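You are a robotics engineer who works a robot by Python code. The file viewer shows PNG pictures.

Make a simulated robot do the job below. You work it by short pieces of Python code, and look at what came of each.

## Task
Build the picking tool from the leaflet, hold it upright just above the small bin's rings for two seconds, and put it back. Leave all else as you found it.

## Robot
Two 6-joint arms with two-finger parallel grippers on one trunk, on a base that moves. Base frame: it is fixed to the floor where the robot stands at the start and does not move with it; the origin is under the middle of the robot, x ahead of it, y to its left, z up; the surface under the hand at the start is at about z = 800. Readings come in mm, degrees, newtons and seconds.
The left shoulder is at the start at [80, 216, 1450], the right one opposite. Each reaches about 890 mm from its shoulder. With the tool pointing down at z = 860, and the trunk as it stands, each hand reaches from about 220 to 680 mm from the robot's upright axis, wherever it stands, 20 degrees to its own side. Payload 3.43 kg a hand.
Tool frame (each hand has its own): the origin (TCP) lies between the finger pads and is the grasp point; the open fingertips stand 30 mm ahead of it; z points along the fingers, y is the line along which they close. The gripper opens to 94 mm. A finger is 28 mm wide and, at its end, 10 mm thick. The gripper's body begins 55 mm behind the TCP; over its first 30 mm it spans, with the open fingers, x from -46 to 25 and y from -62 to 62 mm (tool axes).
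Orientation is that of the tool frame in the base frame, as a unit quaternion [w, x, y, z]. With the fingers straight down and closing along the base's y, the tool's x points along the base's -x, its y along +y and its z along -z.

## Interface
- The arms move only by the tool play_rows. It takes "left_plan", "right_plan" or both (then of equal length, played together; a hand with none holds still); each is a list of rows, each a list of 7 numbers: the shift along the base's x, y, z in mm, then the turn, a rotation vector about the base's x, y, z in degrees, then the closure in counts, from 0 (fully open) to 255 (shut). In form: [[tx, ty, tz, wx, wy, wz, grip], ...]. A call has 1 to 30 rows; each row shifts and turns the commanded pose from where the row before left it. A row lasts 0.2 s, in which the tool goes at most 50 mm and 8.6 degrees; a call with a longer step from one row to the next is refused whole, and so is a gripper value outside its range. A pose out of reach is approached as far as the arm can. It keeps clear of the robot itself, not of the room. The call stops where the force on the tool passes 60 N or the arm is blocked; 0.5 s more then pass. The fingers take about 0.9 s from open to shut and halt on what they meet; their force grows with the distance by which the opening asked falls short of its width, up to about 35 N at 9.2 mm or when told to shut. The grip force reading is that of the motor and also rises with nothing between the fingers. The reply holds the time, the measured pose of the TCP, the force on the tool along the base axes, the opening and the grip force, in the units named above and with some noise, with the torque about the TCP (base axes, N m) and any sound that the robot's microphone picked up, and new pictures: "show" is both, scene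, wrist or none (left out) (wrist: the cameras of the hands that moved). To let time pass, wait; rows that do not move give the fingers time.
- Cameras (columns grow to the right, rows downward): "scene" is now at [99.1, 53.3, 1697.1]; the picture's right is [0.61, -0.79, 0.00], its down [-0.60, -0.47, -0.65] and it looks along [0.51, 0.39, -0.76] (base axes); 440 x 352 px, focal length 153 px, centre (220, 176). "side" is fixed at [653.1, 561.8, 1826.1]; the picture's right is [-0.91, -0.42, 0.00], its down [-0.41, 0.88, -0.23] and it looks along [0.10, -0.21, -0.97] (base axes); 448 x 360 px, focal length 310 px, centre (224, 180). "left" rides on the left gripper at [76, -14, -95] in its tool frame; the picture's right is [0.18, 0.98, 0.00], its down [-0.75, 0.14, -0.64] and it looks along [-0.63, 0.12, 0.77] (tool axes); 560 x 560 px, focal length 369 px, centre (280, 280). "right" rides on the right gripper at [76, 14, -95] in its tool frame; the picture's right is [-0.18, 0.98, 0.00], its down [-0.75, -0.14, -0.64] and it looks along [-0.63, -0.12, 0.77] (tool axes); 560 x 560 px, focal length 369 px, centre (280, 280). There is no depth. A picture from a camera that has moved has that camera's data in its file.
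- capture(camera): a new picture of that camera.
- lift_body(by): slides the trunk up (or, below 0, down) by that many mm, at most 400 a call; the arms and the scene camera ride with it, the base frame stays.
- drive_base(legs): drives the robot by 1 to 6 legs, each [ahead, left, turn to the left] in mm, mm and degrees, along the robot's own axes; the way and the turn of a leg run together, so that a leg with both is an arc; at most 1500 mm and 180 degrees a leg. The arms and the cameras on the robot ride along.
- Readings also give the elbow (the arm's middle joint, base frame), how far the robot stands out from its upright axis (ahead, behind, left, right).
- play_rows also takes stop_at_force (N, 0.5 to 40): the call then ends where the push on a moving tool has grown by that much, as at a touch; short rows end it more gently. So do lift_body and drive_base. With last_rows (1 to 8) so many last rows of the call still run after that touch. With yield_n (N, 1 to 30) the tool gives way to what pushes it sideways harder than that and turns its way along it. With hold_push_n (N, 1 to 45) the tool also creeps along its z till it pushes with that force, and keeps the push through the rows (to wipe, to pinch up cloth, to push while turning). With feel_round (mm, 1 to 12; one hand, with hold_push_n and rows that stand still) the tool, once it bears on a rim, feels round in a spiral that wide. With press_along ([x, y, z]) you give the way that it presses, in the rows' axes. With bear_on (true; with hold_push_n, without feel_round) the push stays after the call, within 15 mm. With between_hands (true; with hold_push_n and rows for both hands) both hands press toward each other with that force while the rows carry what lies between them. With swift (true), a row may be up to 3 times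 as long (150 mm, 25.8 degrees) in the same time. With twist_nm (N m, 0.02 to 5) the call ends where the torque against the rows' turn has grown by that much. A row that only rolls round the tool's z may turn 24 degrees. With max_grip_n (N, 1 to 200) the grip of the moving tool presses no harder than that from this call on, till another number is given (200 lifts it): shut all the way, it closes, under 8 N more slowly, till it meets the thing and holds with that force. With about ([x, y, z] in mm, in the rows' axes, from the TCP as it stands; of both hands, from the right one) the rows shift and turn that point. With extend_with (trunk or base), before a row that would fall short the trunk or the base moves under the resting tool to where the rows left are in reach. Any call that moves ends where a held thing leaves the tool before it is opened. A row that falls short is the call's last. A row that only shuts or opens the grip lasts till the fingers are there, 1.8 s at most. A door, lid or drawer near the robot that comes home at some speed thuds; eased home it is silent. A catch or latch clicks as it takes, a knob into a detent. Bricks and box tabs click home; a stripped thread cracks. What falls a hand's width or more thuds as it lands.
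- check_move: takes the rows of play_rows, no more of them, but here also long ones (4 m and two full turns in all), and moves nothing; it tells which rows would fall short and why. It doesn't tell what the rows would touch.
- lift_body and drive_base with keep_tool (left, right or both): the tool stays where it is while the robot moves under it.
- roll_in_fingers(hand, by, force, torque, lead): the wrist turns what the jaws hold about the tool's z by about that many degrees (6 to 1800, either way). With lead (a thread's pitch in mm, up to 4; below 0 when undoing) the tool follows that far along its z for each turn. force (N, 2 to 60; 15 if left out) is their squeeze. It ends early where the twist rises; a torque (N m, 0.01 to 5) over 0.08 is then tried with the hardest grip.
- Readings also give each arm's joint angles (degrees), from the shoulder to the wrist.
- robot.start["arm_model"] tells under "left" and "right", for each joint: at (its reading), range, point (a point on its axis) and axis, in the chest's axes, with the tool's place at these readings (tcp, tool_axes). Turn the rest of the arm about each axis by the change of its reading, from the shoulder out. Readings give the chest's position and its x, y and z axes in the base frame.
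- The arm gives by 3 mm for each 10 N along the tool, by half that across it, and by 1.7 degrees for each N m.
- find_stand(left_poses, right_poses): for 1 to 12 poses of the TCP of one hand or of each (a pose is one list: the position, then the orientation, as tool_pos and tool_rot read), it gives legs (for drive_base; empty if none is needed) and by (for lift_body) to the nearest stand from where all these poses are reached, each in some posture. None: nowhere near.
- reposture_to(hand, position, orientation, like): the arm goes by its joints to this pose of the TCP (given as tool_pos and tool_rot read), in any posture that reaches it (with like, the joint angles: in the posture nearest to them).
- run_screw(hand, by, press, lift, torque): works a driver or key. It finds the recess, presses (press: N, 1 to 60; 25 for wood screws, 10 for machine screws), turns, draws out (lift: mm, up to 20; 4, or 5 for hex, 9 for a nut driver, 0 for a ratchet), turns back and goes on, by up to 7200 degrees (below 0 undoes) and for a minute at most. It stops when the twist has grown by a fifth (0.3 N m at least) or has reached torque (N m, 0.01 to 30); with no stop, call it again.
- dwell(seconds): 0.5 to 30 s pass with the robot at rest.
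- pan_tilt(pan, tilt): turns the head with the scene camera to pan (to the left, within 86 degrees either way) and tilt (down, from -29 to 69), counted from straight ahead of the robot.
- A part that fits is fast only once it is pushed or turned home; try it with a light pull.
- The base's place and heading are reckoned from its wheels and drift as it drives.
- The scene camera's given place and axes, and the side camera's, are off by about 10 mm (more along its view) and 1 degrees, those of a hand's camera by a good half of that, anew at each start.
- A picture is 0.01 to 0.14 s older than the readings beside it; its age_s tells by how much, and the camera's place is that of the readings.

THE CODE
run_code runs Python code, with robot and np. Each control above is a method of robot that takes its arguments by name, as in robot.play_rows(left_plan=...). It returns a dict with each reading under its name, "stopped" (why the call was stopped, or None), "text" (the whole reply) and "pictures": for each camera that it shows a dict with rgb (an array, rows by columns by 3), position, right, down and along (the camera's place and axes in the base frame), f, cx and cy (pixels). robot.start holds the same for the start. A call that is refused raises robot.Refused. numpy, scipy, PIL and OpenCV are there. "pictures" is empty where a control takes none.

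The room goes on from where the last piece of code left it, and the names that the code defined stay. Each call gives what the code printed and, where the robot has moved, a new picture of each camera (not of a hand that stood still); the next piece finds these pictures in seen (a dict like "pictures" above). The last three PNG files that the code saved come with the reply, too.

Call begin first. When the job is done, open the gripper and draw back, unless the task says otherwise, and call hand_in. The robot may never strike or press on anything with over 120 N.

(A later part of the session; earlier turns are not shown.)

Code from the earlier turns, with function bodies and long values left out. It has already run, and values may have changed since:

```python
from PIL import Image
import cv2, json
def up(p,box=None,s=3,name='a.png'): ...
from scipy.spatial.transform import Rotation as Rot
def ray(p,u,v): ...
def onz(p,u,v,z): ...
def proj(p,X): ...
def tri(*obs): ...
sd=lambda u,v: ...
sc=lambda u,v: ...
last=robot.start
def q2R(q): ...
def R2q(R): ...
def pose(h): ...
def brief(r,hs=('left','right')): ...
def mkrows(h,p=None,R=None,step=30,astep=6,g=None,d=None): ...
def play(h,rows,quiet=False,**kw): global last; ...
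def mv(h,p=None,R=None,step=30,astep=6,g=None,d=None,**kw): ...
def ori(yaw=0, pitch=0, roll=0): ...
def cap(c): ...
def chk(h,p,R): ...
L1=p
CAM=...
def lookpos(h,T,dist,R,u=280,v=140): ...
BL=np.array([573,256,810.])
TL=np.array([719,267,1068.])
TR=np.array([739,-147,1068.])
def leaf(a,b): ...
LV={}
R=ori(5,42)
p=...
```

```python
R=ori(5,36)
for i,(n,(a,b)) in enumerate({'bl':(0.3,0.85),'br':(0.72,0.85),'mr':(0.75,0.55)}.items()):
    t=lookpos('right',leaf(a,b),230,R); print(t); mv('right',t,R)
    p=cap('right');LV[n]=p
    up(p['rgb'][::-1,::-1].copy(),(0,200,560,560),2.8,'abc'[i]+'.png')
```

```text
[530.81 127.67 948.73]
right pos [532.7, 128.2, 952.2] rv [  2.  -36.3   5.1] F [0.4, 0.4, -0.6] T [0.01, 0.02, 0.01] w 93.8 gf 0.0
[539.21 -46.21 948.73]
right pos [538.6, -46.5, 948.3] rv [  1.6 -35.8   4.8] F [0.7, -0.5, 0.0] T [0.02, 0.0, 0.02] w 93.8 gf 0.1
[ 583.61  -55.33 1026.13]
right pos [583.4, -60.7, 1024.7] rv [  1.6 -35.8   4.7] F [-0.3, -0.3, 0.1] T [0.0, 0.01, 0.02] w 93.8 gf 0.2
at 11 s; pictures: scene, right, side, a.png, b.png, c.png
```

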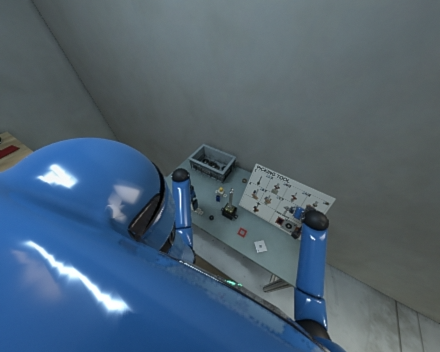

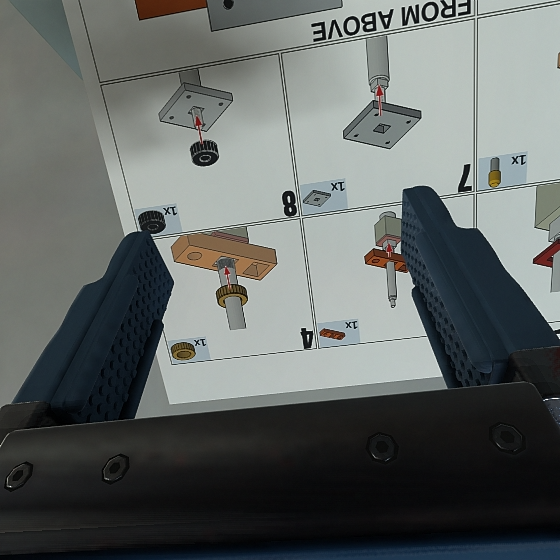

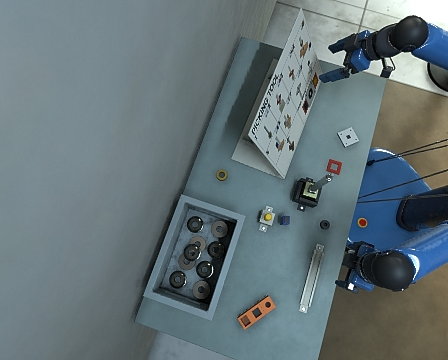

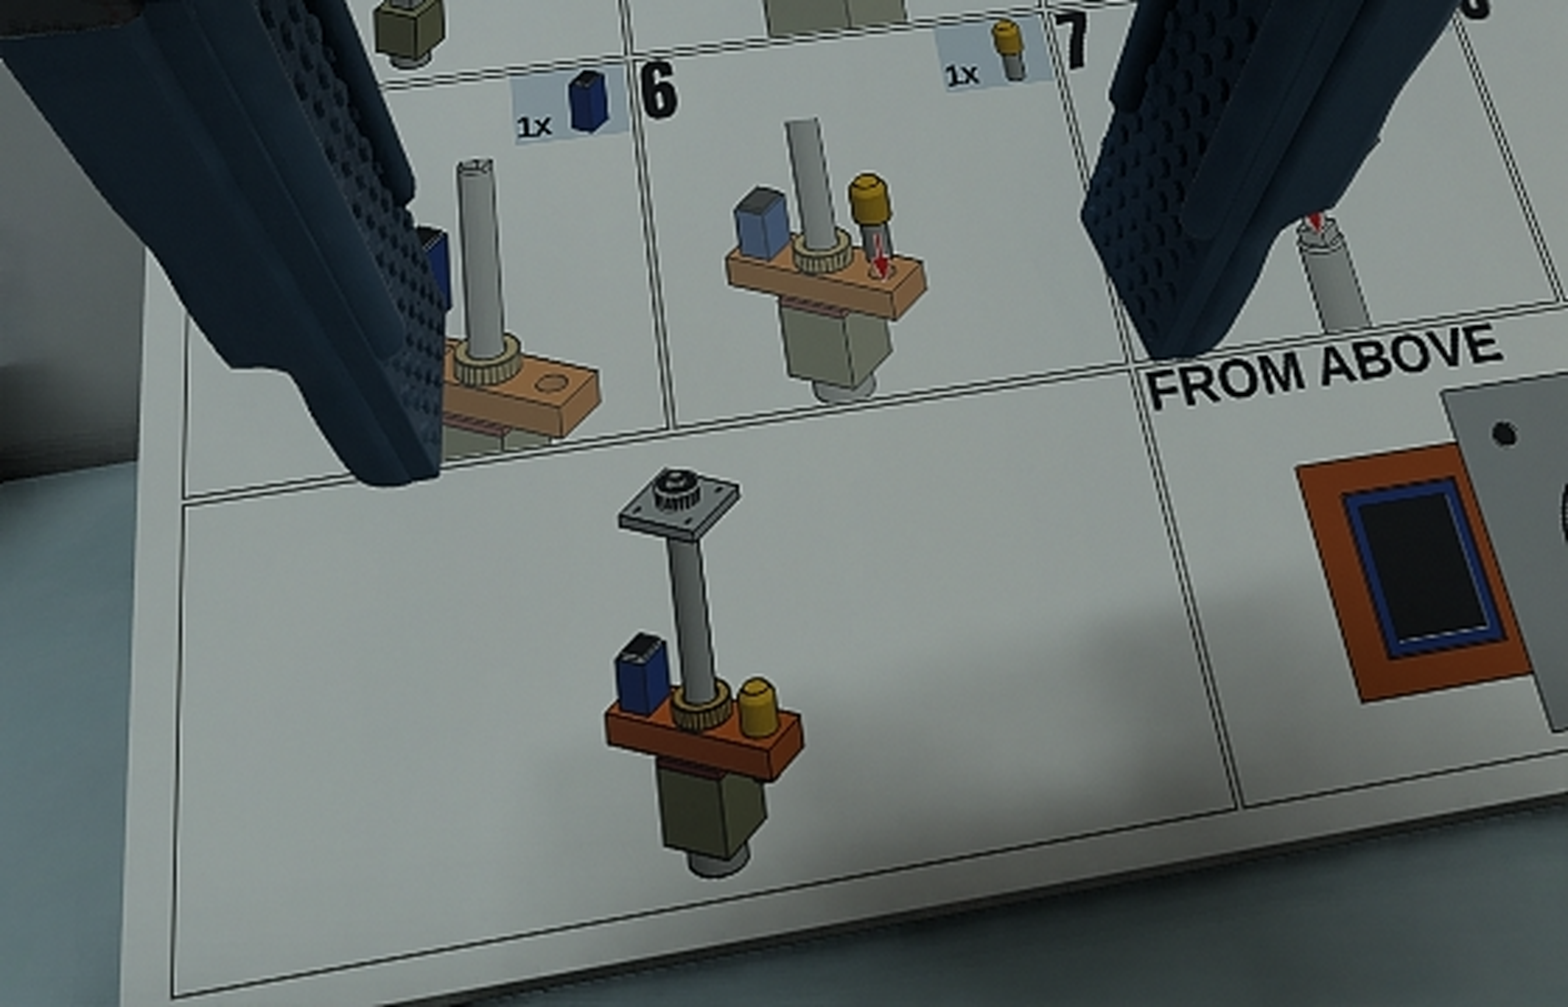

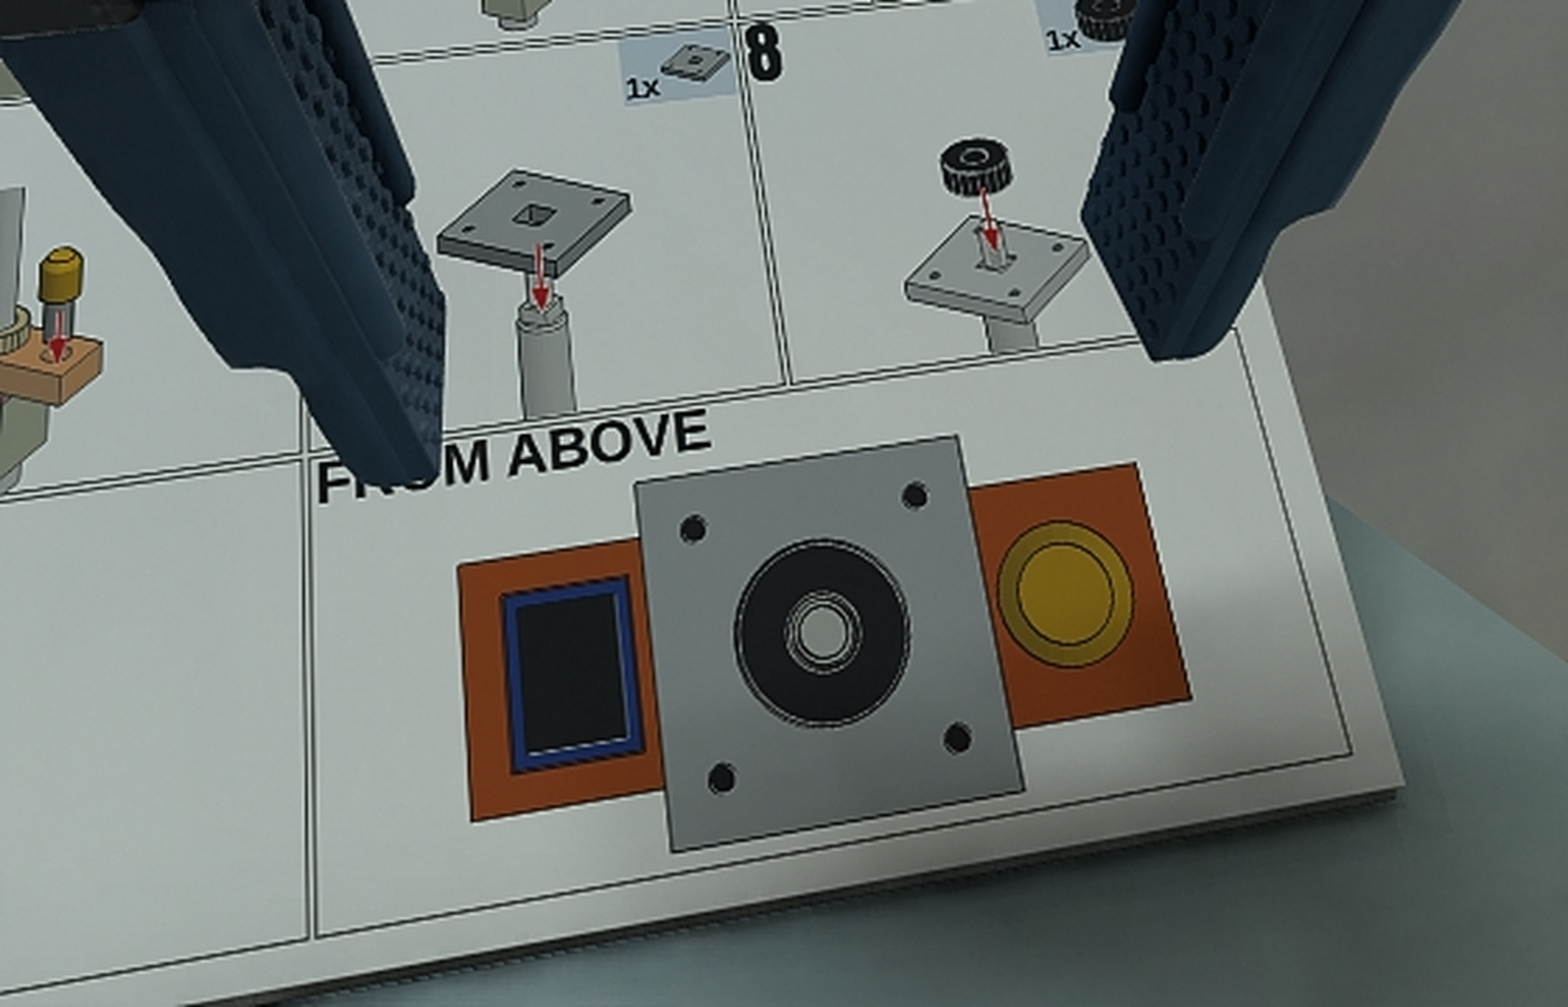

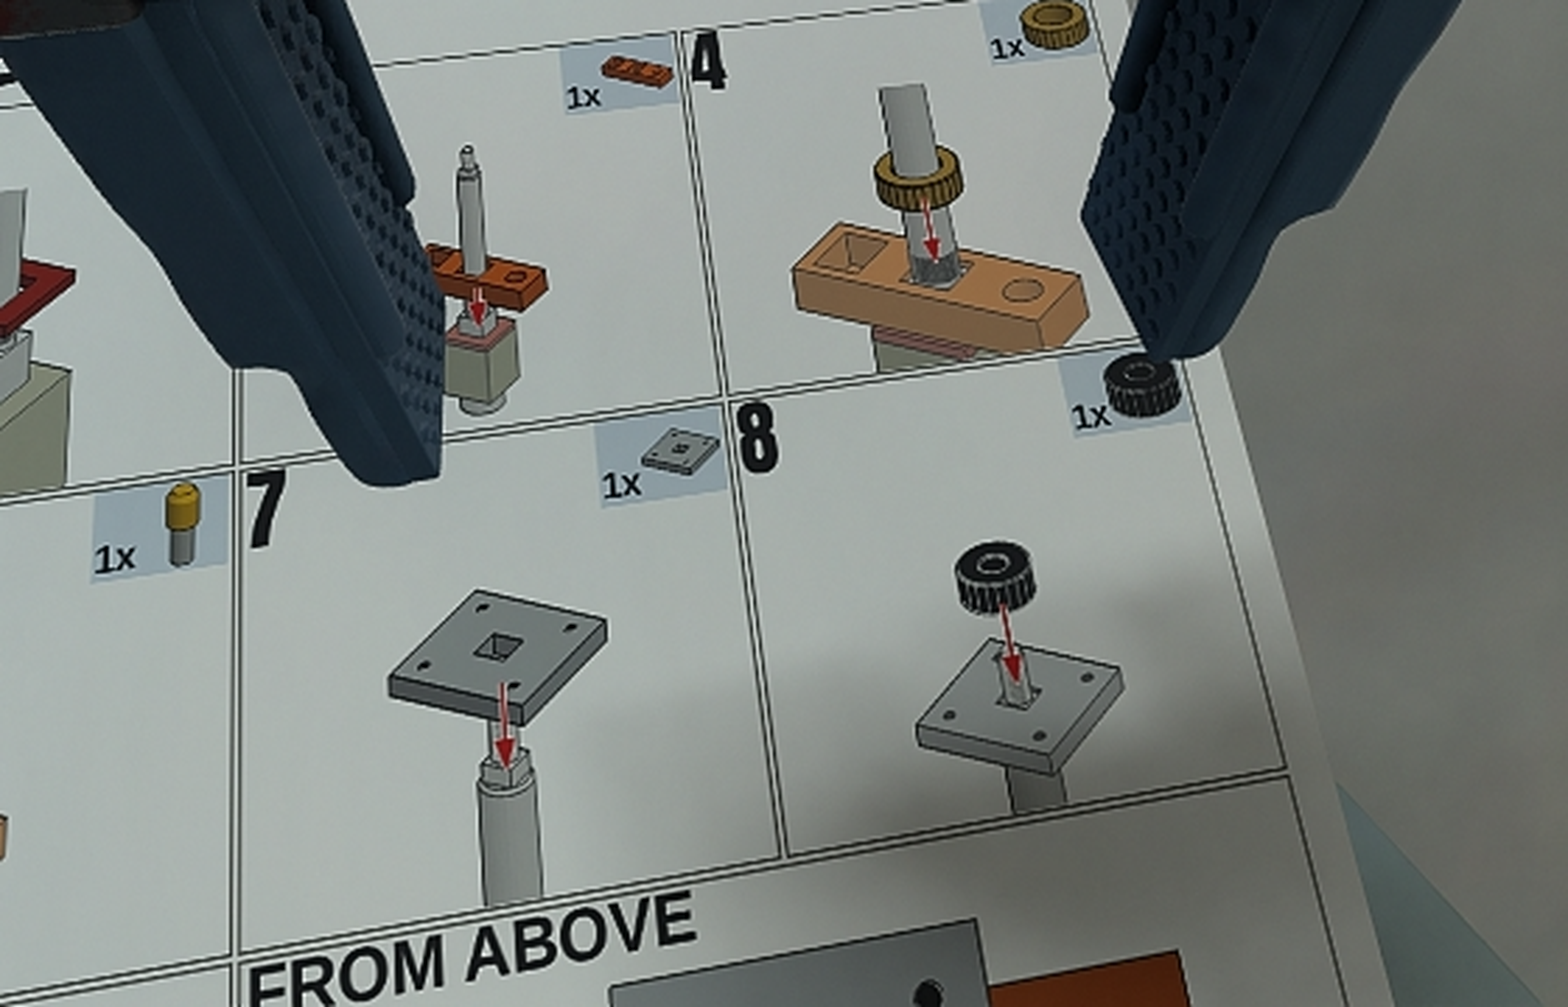

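```python
from scipy.optimize import least_squares
AM=robot.start['arm_model']
def fk(h,q,chest=None,full=False):
    m=AM[h]; Rm=np.eye(3); t=np.zeros(3); pts=[]
    for i in range(7):
        a=np.array(m['axis'][i]); p=np.array(m['point'][i])
        pts.append(Rm@p+t)
        if np.linalg.norm(a)<0.5: continue
        Ri=Rot.from_rotvec(a/np.linalg.norm(a)*np.radians(q[i]-m['at'][i])).as_matrix()
        t=Rm@(p-Ri@p)+t; Rm=Rm@Ri
    c=np.array(last['chest position']) if chest is None else np.array(chest,float)
    P_=Rm@np.array(m['tcp'])+t+c; R_=Rot.from_matrix(Rm@np.array(m['tool_axes']).T)
    return (P_,R_,np.array(pts)+c) if full else (P_,R_)
IDX=[0,1,3,4,5,6]
def ik(h,p,R,q0=None,chest=None,margin=0):
    rg=np.array(AM[h]['range'])[IDX]; lo=rg[:,0]+margin;hi=rg[:,1]-margin
    q0=np.array(last[h+'_joint angles'] if q0 is None else q0,float)
    def f(x):
        q=np.zeros(7);q[IDX]=x;P_,R_=fk(h,q,chest)
        return np.r_[P_-p,(R_*R.inv()).as_rotvec(degrees=True)*3]
    s=least_squares(f,np.clip(q0[IDX],lo+.01,hi-.01),bounds=(lo,hi),max_nfev=60)
    q=np.zeros(7);q[IDX]=s.x
    return q,float(np.linalg.norm(s.fun))
for h in('left','right'):
    P_,R_=fk(h,last[h+'_joint angles']);print(P_,pose(h)[0],(R_*pose(h)[1].inv()).as_rotvec(degrees=True),last[h+'_joint angles'])
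print(last['text'])
CAL={'right':list(LV.values())+[L1],'left':[]}
```

```text
[330.86 454.69 974.53] [330.8 455.8 972.8] [ 0.01 -0.01 -0.  ] [43.8, 0.3, 0.0, 112.7, 0.0, -113.0, -43.8]
[ 584.3   -58.79 1026.99] [ 583.4  -60.7 1024.7] [-0.07 -0.14  0.17] [-20.9, 10.7, 0.0, 102.4, -9.4, -78.4, 14.9]
time_s: 10.9
left_tool_pos: [330.8, 455.8, 972.8]
left_tool_rot: [0.0, 0.0, 1.0, 0.0]
left_wrist_force: [-0.4, -0.1, -0.1]
left_ft_torque: [-0.02, -0.01, 0.01]
left_grip_width: 93.9
left_gripper_force: 0.0
left_joint angles: [43.8, 0.3, 0.0, 112.7, 0.0, -113.0, -43.8]
left_elbow: [107.6, 242.3, 1089.0]
right_tool_pos: [583.4, -60.7, 1024.7]
right_tool_rot: [0.307, -0.04, 0.951, 0.014]
right_wrist_force: [-0.3, -0.3, 0.1]
right_ft_torque: [0.0, 0.01, 0.02]
right_grip_width: 93.8
right_gripper_force: 0.2
right_joint angles: [-20.9, 10.7, 0.0, 102.4, -9.4, -78.4, 14.9]
right_elbow: [176.2, -178.0, 1100.2]
right joints allow a turn about the tool's z of: [150.0, -180.0]
trunk travel left (down, up): [-782.0, 58.0]
robot x, y, heading: [1.2, 1.4, -0.2]
stands out: [617.0, 332.0, 517.0, 306.0]
chest position: [1.5, -0.1, 1451.5]
chest axes: [[1.0, 0.0, -0.0004], [0.0, 1.0, -0.0001], [0.0004, 0.0001, 1.0]]
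head pan, tilt: [37.7, 49.8]
at 11 s; pictures: none, as the robot has not moved
```

```python
def roll(R,a): return R*Rot.from_euler('z',a,degrees=True)
def shot(h):
    global last
    r=robot.capture(camera=h); p=dict(r['pictures'][h]); 
    p['tp']=np.array(r.get(h+'_tool_pos',last[h+'_tool_pos']),float); p['tq']=r.get(h+'_tool_rot',last[h+'_tool_rot']); p['h']=h
    return p
r=robot.capture(camera='right');print(r.keys()); print(r['pictures']['right']['right'],r['pictures']['right']['position'])
views=[(ori(30,35),0,0.6),(ori(20,40),50,0.6),(ori(0,30),90,0.55),(ori(-15,30),20,0.7),(ori(-10,35),-50,0.65),(ori(15,35),-90,0.6)]
for R_,a,aa in views:
    R_=roll(R_,a); t=lookpos('right',leaf(aa,0.55),300,R_); q,e=ik('right',t,R_); print(t,q,round(e,1))
```

```text
dict_keys(['stopped', 'text', 'taken', 'pictures'])
[0.07 0.99 0.11] [ 467.1  -53.3 1058. ]
[ 540.11  -45.85 1068.57] [-17.29   7.82   0.   114.56   7.26 -88.08 -10.71] 0.0
[ 523.5   -13.68 1064.2 ] [-26.25   4.01   0.   116.33  -4.07 -80.55  55.47] 0.0
[ 559.59   53.91 1091.6 ] [-35.67  22.68   0.    99.43 -17.07 -96.7  119.82] 0.0
[ 549.8    10.62 1080.35] [ -34.39   19.83    0.    101.7   -22.68 -100.12   61.1 ] 0.0
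[ 529.44    0.42 1070.73] [-35.45  12.89   0.   108.15 -24.2  -94.46 -12.23] 0.0
[ 547.94  -36.37 1077.71] [-22.89   9.82   0.   113.75  -4.52 -88.85 -83.43] 0.0
at 11 s; pictures: none, as the robot has not moved
```

```python
print(repr(r['pictures']['right']['right'].tolist()), r['pictures']['right']['position'].tolist())
mv('right',d=(-40,0,50))
for R_,a,aa in views:
    R_=roll(R_,a); t=lookpos('right',leaf(aa,0.55),300,R_)
    mv('right',t,R_); robot.dwell(seconds=0.5)
    CAL['right'].append(shot('right'))
def sheet(ps,name,n=3,s=1):
    ims=[p['rgb'] if isinstance(p,dict) else p for p in ps]
    while len(ims)%n: ims.append(np.zeros_like(ims[0]))
    up(np.vstack([np.hstack(ims[i:i+n]) for i in range(0,len(ims),n)]),None,s,name)
sheet(CAL['right'][-6:],'a.png')
```

```text
[0.0653, 0.9921, 0.1075] [467.1, -53.3, 1058.0]
right pos [542.7, -59.2, 1074.0] rv [  1.6 -35.8   4.8] F [-0.4, -0.5, -0.7] T [-0.02, 0.01, -0.01] w 93.8 gf 0.0
right pos [542.9, -43.6, 1068.1] rv [  8.8 -34.6  28.8] F [0.4, 0.2, 0.0] T [0.03, 0.0, 0.0] w 93.8 gf 0.1
right pos [523.9, -13.1, 1065.0] rv [ 23.4 -33.  -28.5] F [-0.6, 0.0, 0.4] T [0.02, 0.02, -0.04] w 93.8 gf 0.2
right pos [558.2, 53.3, 1091.4] rv [ 23.4 -23.5 -87.9] F [0.9, -0.2, -0.5] T [-0.01, -0.01, 0.0] w 93.8 gf 0.0
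right pos [552.6, 9.5, 1079.0] rv [  1.4 -30.6 -34. ] F [-0.2, 0.4, -1.0] T [0.02, 0.0, 0.03] w 93.8 gf 0.0
right pos [527.6, 0.5, 1071.7] rv [-18.2 -30.6  38.8] F [-0.1, 0.2, -0.8] T [-0.04, 0.0, -0.02] w 93.8 gf 0.1
right pos [547.4, -37.0, 1077.1] rv [-24.4 -31.9 101.4] F [0.6, 0.2, 0.9] T [-0.01, 0.0, -0.01] w 93.8 gf 0.1
at 29 s; pictures: scene, right, side, a.png
```

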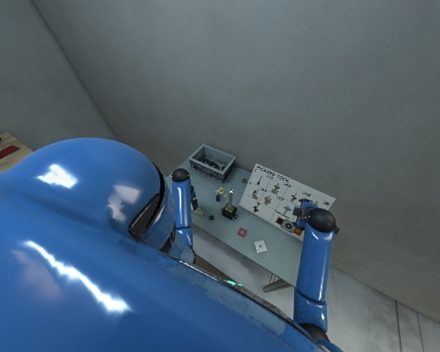

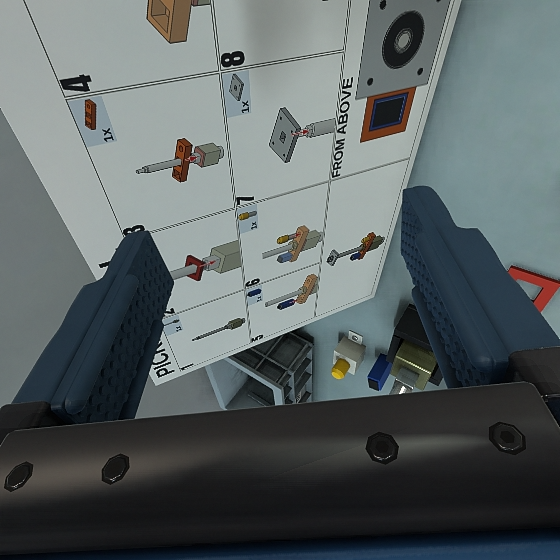

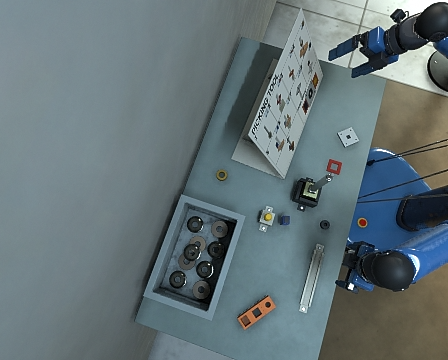

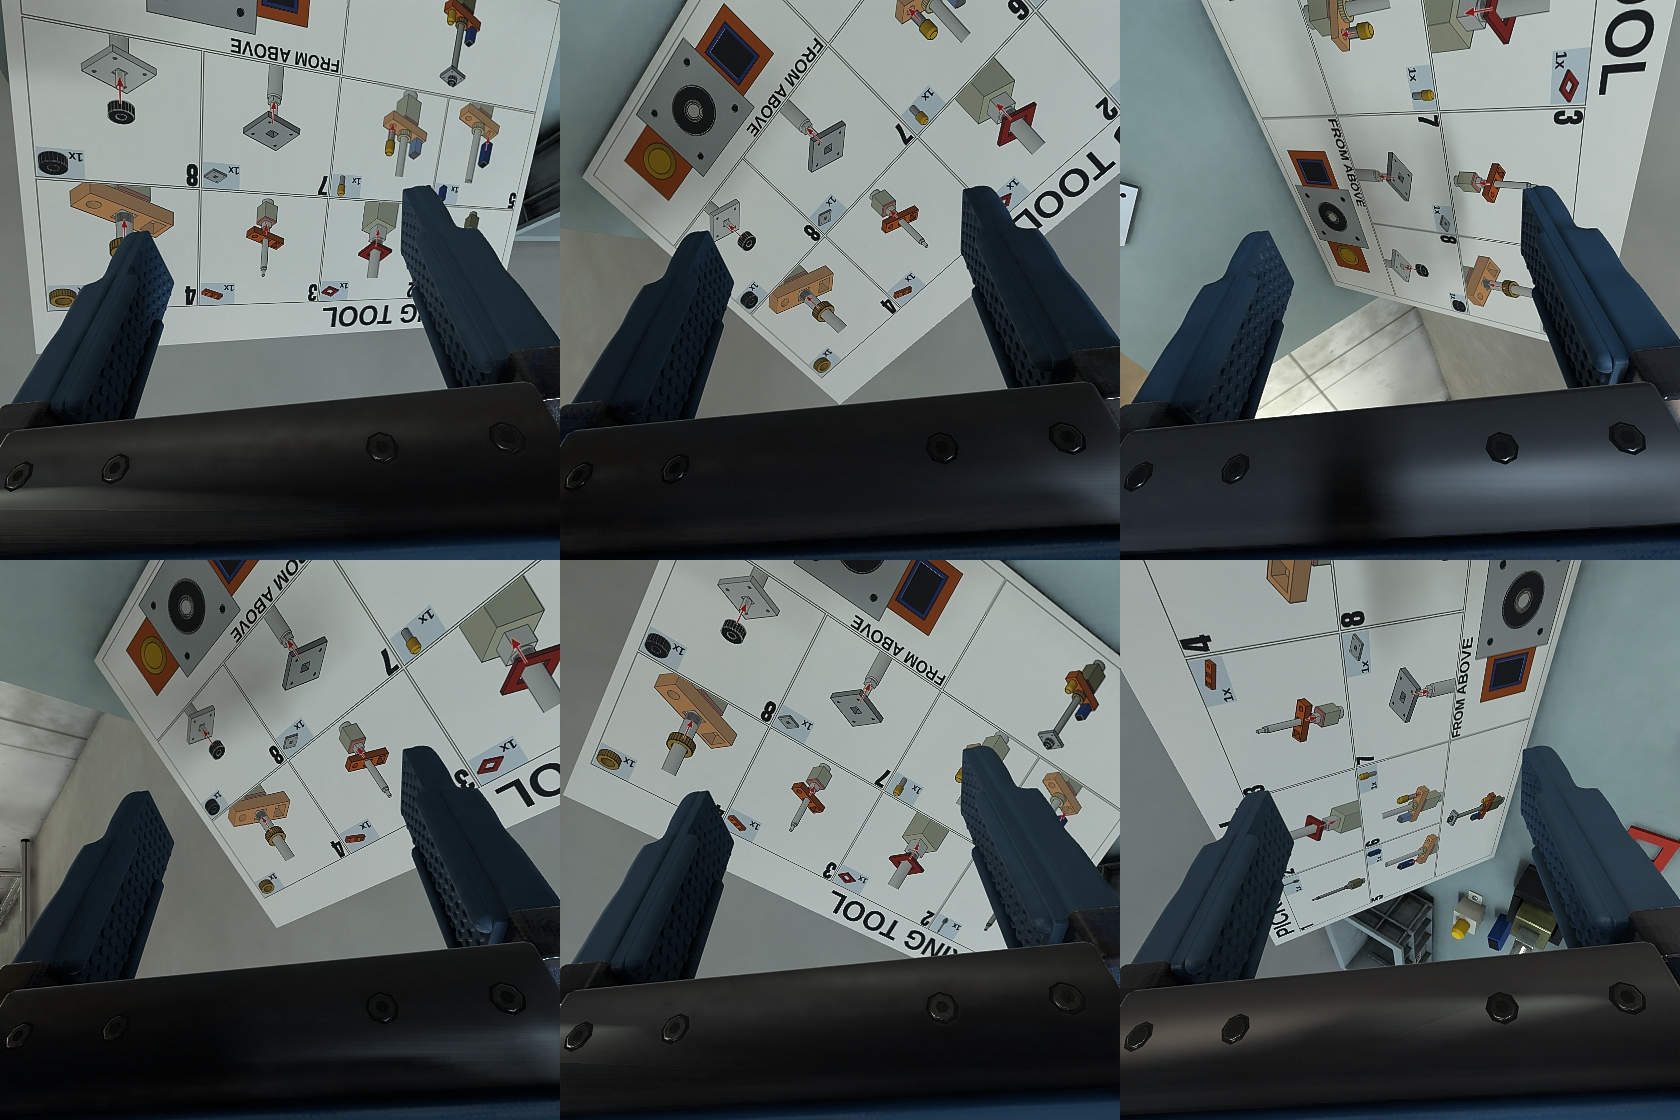

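```python
sift=cv2.SIFT_create(nfeatures=1500,contrastThreshold=0.03,enable_precise_upscale=True)
def gmask(h):
    m=np.ones((560,560),np.uint8)*255
    poly=np.array([(0,380),(70,280),(125,222),(160,225),(182,285),(150,410),(430,380),(395,255),(395,180),(440,178),(490,225),(560,320),(560,560),(0,560)])
    if h=='left': poly=np.array([(0,250),(60,190),(115,152),(160,158),(160,240),(120,335),(405,365),(378,265),(405,203),(440,205),(490,260),(560,350),(560,560),(0,560)])
    cv2.fillPoly(m,[poly],0); return m
def feats(p,h):
    k,d=sift.detectAndCompute(cv2.cvtColor(p['rgb'],cv2.COLOR_RGB2GRAY),gmask(h))
    return np.array([x.pt for x in k]),d
def matches(F):
    out=[];bf=cv2.BFMatcher()
    for i in range(len(F)):
        for j in range(i+1,len(F)):
            m=[a for a,b in bf.knnMatch(F[i][1],F[j][1],k=2) if a.distance<0.7*b.distance]
            if len(m)<15: continue
            a=F[i][0][[x.queryIdx for x in m]];b=F[j][0][[x.trainIdx for x in m]]
            H,inl=cv2.findHomography(a,b,cv2.RANSAC,1.2)
            if H is None or inl.sum()<15: continue
            k=np.where(inl.ravel())[0]; k=np.random.RandomState(0).permutation(k)[:50]
            out.append((i,j,a[k],b[k]))
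    return out
def camRt(p):
    M=np.array([p['right'],p['down'],p['along']],float).T
    return Rot.from_matrix(M).as_matrix(),np.array(p['position'],float)
FR=[feats(p,'right') for p in CAL['right']]; MR=matches(FR); print(len(MR),sum(len(m[2]) for m in MR))
def ba(ps,Ms,extra=False,perimg=False,plane0=None):
    base=[camRt(p) for p in ps]; n0=np.cross(TR-TL,BL-TL);n0/=np.linalg.norm(n0);c0=leaf(.5,.5)
    e1=(TR-TL)/np.linalg.norm(TR-TL);e2=np.cross(n0,e1)
    def res(x):
        dR=Rot.from_rotvec(np.radians(x[:3])).as_matrix();dt=x[3:6]
        n=n0+e1*x[6]/100+e2*x[7]/100;n/=np.linalg.norm(n);c=c0+n0*x[8]
        f=368.7+(x[9] if extra else 0); k1=x[10]/100 if extra else 0
        cams=[]
        for k,(R_,t) in enumerate(base):
            Rr=R_@dR;tt=t+R_@dt
            if perimg:
                y=x[11+6*k:17+6*k];Rr=Rot.from_rotvec(np.radians(y[:3])).as_matrix()@Rr;tt=tt+y[3:]
            cams.append((Rr,tt))
        def bp(i,a):
            xy=(a+0.5-280)/f; xy=xy*(1+k1*(xy**2).sum(1,keepdims=True))
            d=np.c_[xy,np.ones(len(a))]@cams[i][0].T;o=cams[i][1]
            s=((c-o)@n)/(d@n); return o+d*s[:,None],s
        o=[]
        for i,j,a,b in Ms:
            A,s1=bp(i,a);B,s2=bp(j,b); D=(A-B)*(f/((s1+s2)/2))[:,None]
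            o.append((D@e1));o.append(D@e2)
        if perimg: o.append((x[11:].reshape(-1,6)/np.array([.05]*3+[.2]*3)).ravel()*0.5)
        return np.concatenate(o)
    s=least_squares(res,np.zeros(11+(6*len(ps) if perimg else 0)),loss='soft_l1',f_scale=0.7,max_nfev=25)
    print('rms',np.sqrt(np.mean(s.fun**2)),s.x[:11]); return s.x
x1=ba(CAL['right'],MR);x2=ba(CAL['right'],MR,True)
```

```text
67 2506
rms 1.4727459410073744 [ -1.38   0.19  -0.21   0.35 -10.04   0.91   0.02  -0.12  -3.68   0.     0.  ]
rms 1.4534697997289876 [-1.33  0.22 -0.21  0.24 -9.91 -0.75  0.05 -0.05 -3.6   2.81 -0.01]
at 29 s; pictures: none, as the robot has not moved
```

```python
x3=ba(CAL['right'],MR,True,True)
print(x3[11:].reshape(-1,6))
idx=list(range(7,13))
M2=[(i-7,j-7,a,b) for i,j,a,b in MR if i>=7]
x4=ba(CAL['right'][7:],M2);x5=ba(CAL['right'][7:],M2,True,True);print(x5[11:].reshape(-1,6))
```

```text
rms 0.3995399606339752 [-0.97 -0.17 -0.12  1.65 -7.9   1.59  0.44  0.78 -3.51  0.03 -0.01]
[[-0.03 -0.01  0.01  0.19 -0.2  -0.48]
 [-0.06  0.    0.03 -0.15  0.82  0.06]
 [ 0.02 -0.05  0.03 -0.87  0.04  1.26]
 [-0.   -0.01 -0.06 -0.15 -0.02  0.57]
 [ 0.09  0.   -0.02  0.09 -0.49  0.02]
 [-0.02  0.09  0.   -1.93 -0.78 -0.74]
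 [-0.05 -0.05  0.    0.07  0.04 -0.08]
 [-0.01 -0.01 -0.05 -0.33  0.13  1.43]
 [-0.06 -0.16  0.02  0.07 -0.13  0.21]
 [ 0.04 -0.09  0.    1.71 -0.09 -0.13]
 [ 0.1   0.03 -0.01 -0.    0.44 -0.44]
 [-0.02  0.01 -0.01  0.21 -0.05  0.19]
 [ 0.01  0.   -0.02  0.3   0.48 -0.86]]
rms 0.9836291489832618 [-1.03  1.03 -1.57 -1.44 -7.5  -0.44 -0.79  0.61 -4.38  0.    0.  ]
rms 0.40874137503900787 [-1.   -0.07 -0.25  1.55 -6.95 -2.02  0.12  0.88 -3.49 -0.73  0.15]
[[ 0.02 -0.   -0.03 -0.27 -0.1   1.41]
 [-0.07 -0.09  0.   -0.07 -0.22  0.31]
 [ 0.04 -0.04  0.09  1.08  0.1  -0.1 ]
 [ 0.05  0.03 -0.04 -0.1   0.05 -0.4 ]
 [-0.03 -0.03 -0.02  0.01 -0.12  0.1 ]
 [ 0.02  0.02  0.02  0.08  0.48 -0.63]]
at 29 s; pictures: none, as the robot has not moved
```

```python
DC={'right':np.array([-0.97,-0.15,-0.15,1.6,-7.7,1.0]),'left':np.zeros(6)}
def fix(p,h=None,dc=None):
    h=h or p['h']; R_,t=camRt(p); x=DC[h] if dc is None else dc
    Rr=R_@Rot.from_rotvec(np.radians(x[:3])).as_matrix()
    q=dict(p); q.update(position=t+R_@x[3:6],right=Rr[:,0],down=Rr[:,1],along=Rr[:,2]); return q
def draw(p,segs=(),pts=(),box=None,s=3,name='a.png',grid=False,gain=1.0,ret=False):
    box=box or (0,0,p['rgb'].shape[1],p['rgb'].shape[0])
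    box=tuple(int(b) for b in box)
    rgb=p['rgb']
    if gain!=1: rgb=(255*(rgb/255.)**(1/gain)).astype(np.uint8)
    im=np.array(Image.fromarray(rgb).crop(box).resize((int((box[2]-box[0])*s),int((box[3]-box[1])*s)),Image.BICUBIC))
    T=lambda X:(proj(p,X)-np.array(box[:2]))*s-0.5
    for sg in segs:
        col=(255,0,255)
        if isinstance(sg,tuple): sg,col=sg
        cv2.polylines(im,[np.round(T(sg)*16).astype(np.int32)],False,col,1,cv2.LINE_AA,4)
    for X in pts:
        cv2.circle(im,tuple(int(v) for v in np.round(T(X)*16)),40,(0,255,0),1,cv2.LINE_AA,4)
    if grid:
        for u in range((box[0]//grid+1)*grid,box[2],grid):
            cv2.line(im,(int((u-box[0])*s),0),(int((u-box[0])*s),8),(255,255,0),1);cv2.putText(im,str(u),(int((u-box[0])*s)-12,22),0,0.4,(255,255,0),1)
        for v in range((box[1]//grid+1)*grid,box[3],grid):
            cv2.line(im,(0,int((v-box[1])*s)),(8,int((v-box[1])*s)),(255,255,0),1);cv2.putText(im,str(v),(10,int((v-box[1])*s)+4),0,0.4,(255,255,0),1)
    if ret: return im
    Image.fromarray(im).save(name)
def T2W(p,X): return q2R(p['tq']).apply(np.array(X,float))+p['tp']
def W2T(p,X): return q2R(p['tq']).inv().apply(np.array(X,float)-p['tp'])
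p=CAL['right'][8]
def fing(w): return [np.array([(14,s*w/2,-30),(14,s*w/2,30),(-14,s*w/2,30),(-14,s*w/2,-30)]) for s in(1,-1)]+[np.array([(14,s*w/2,30),(14,s*(w/2+10),30)]) for s in (1,-1)]
draw(fix(p),[T2W(p,f) for f in fing(94)],box=(0,150,560,450),s=3,gain=1.5)
draw(p,[T2W(p,f) for f in fing(94)],box=(0,150,560,450),s=3,gain=1.5,name='b.png')
```

```text
at 29 s; pictures: a.png, b.png
```

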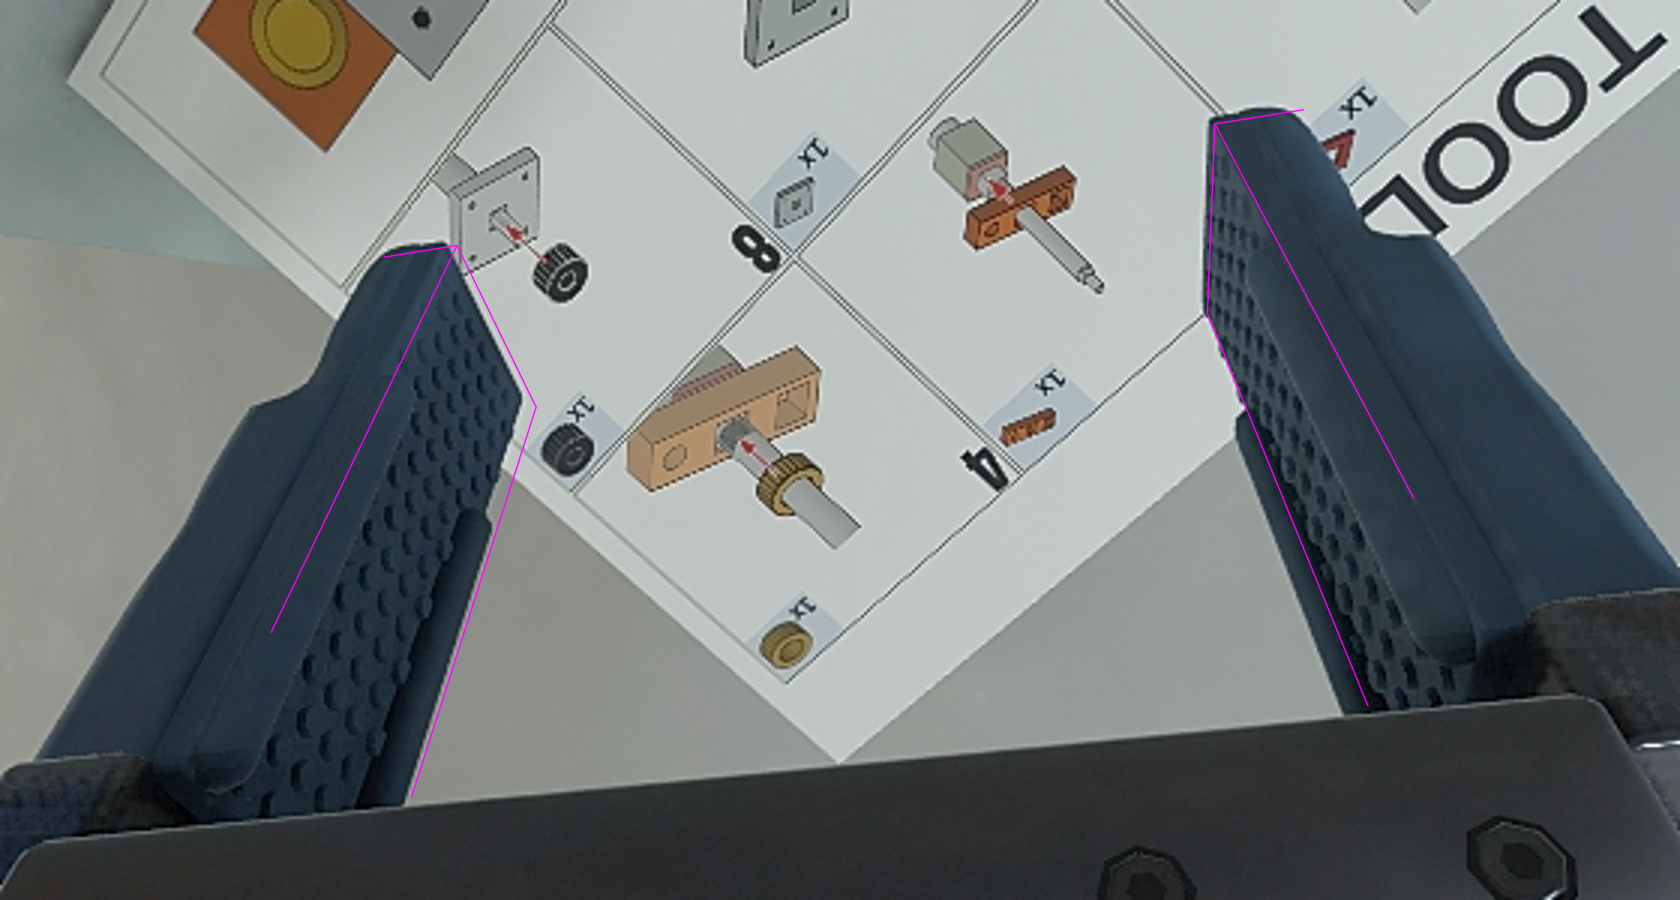

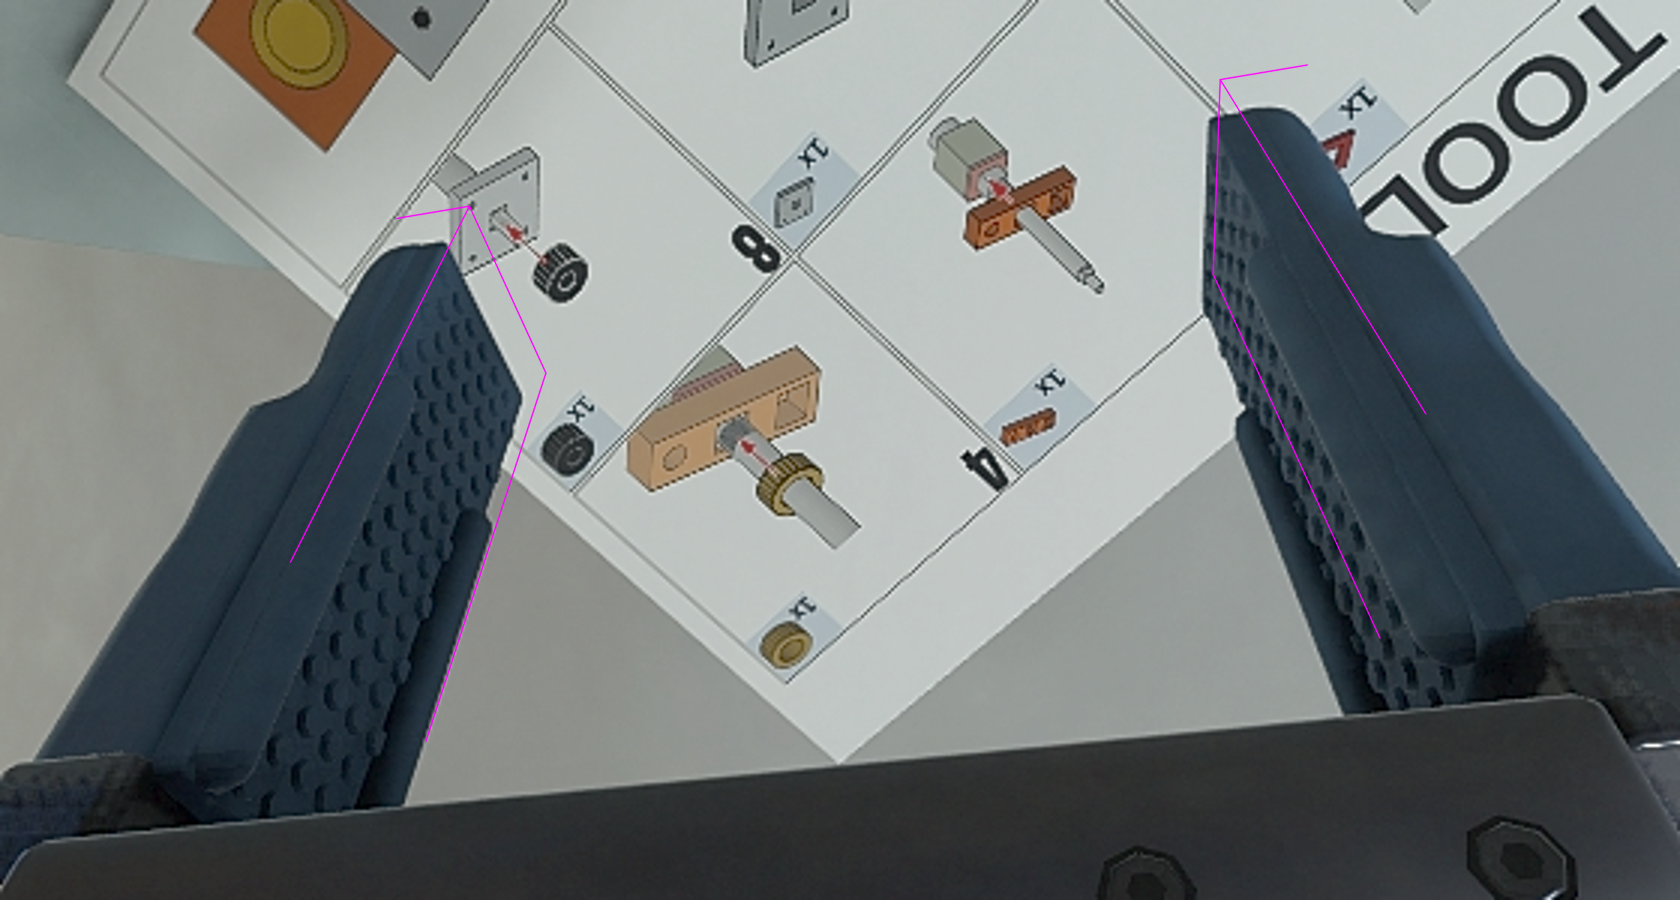

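```python
def go(h,p,R,**kw):
    mv(h,p,R,**kw)
def settle(t=0.5):
    global last
    last=robot.dwell(seconds=t); return last
def view(h):
    settle(); return fix(shot(h))
V={}
mv('right',(480,0,1030),ori(0,20))
mv('right',(440,10,900),ori(0,5)); V['plate1']=view('right')
mv('right',(445,125,900),ori(0,5)); V['red1']=view('right')
mv('right',(440,170,960),ori(55,35)); V['hold1']=view('right')
draw(V['plate1'],box=(0,0,560,400),s=2.5,name='a.png');draw(V['red1'],box=(0,0,560,400),s=2.5,name='b.png');draw(V['hold1'],box=(0,0,560,400),s=2.5,name='c.png')
```

```text
right pos [481.5, 2.7, 1031.0] rv [ -0.3 -19.9  -0.5] F [-0.6, 0.5, 0.1] T [0.02, 0.01, -0.01] w 93.8 gf 0.0
right pos [439.6, 8.7, 899.9] rv [ 0.2 -5.   0.3] F [-0.9, 0.5, -0.1] T [0.01, -0.02, -0.04] w 93.8 gf 0.1
right pos [444.3, 127.9, 896.9] rv [ 0.1 -5.2  0. ] F [0.4, -0.7, -0.3] T [-0.01, 0.01, 0.01] w 93.8 gf 0.0
right pos [439.1, 166.4, 962.0] rv [ 16.3 -31.9  53.1] F [0.5, -0.5, 0.1] T [0.0, -0.02, -0.03] w 93.8 gf 0.1
at 40 s; pictures: scene, right, side, a.png, b.png, c.png
```

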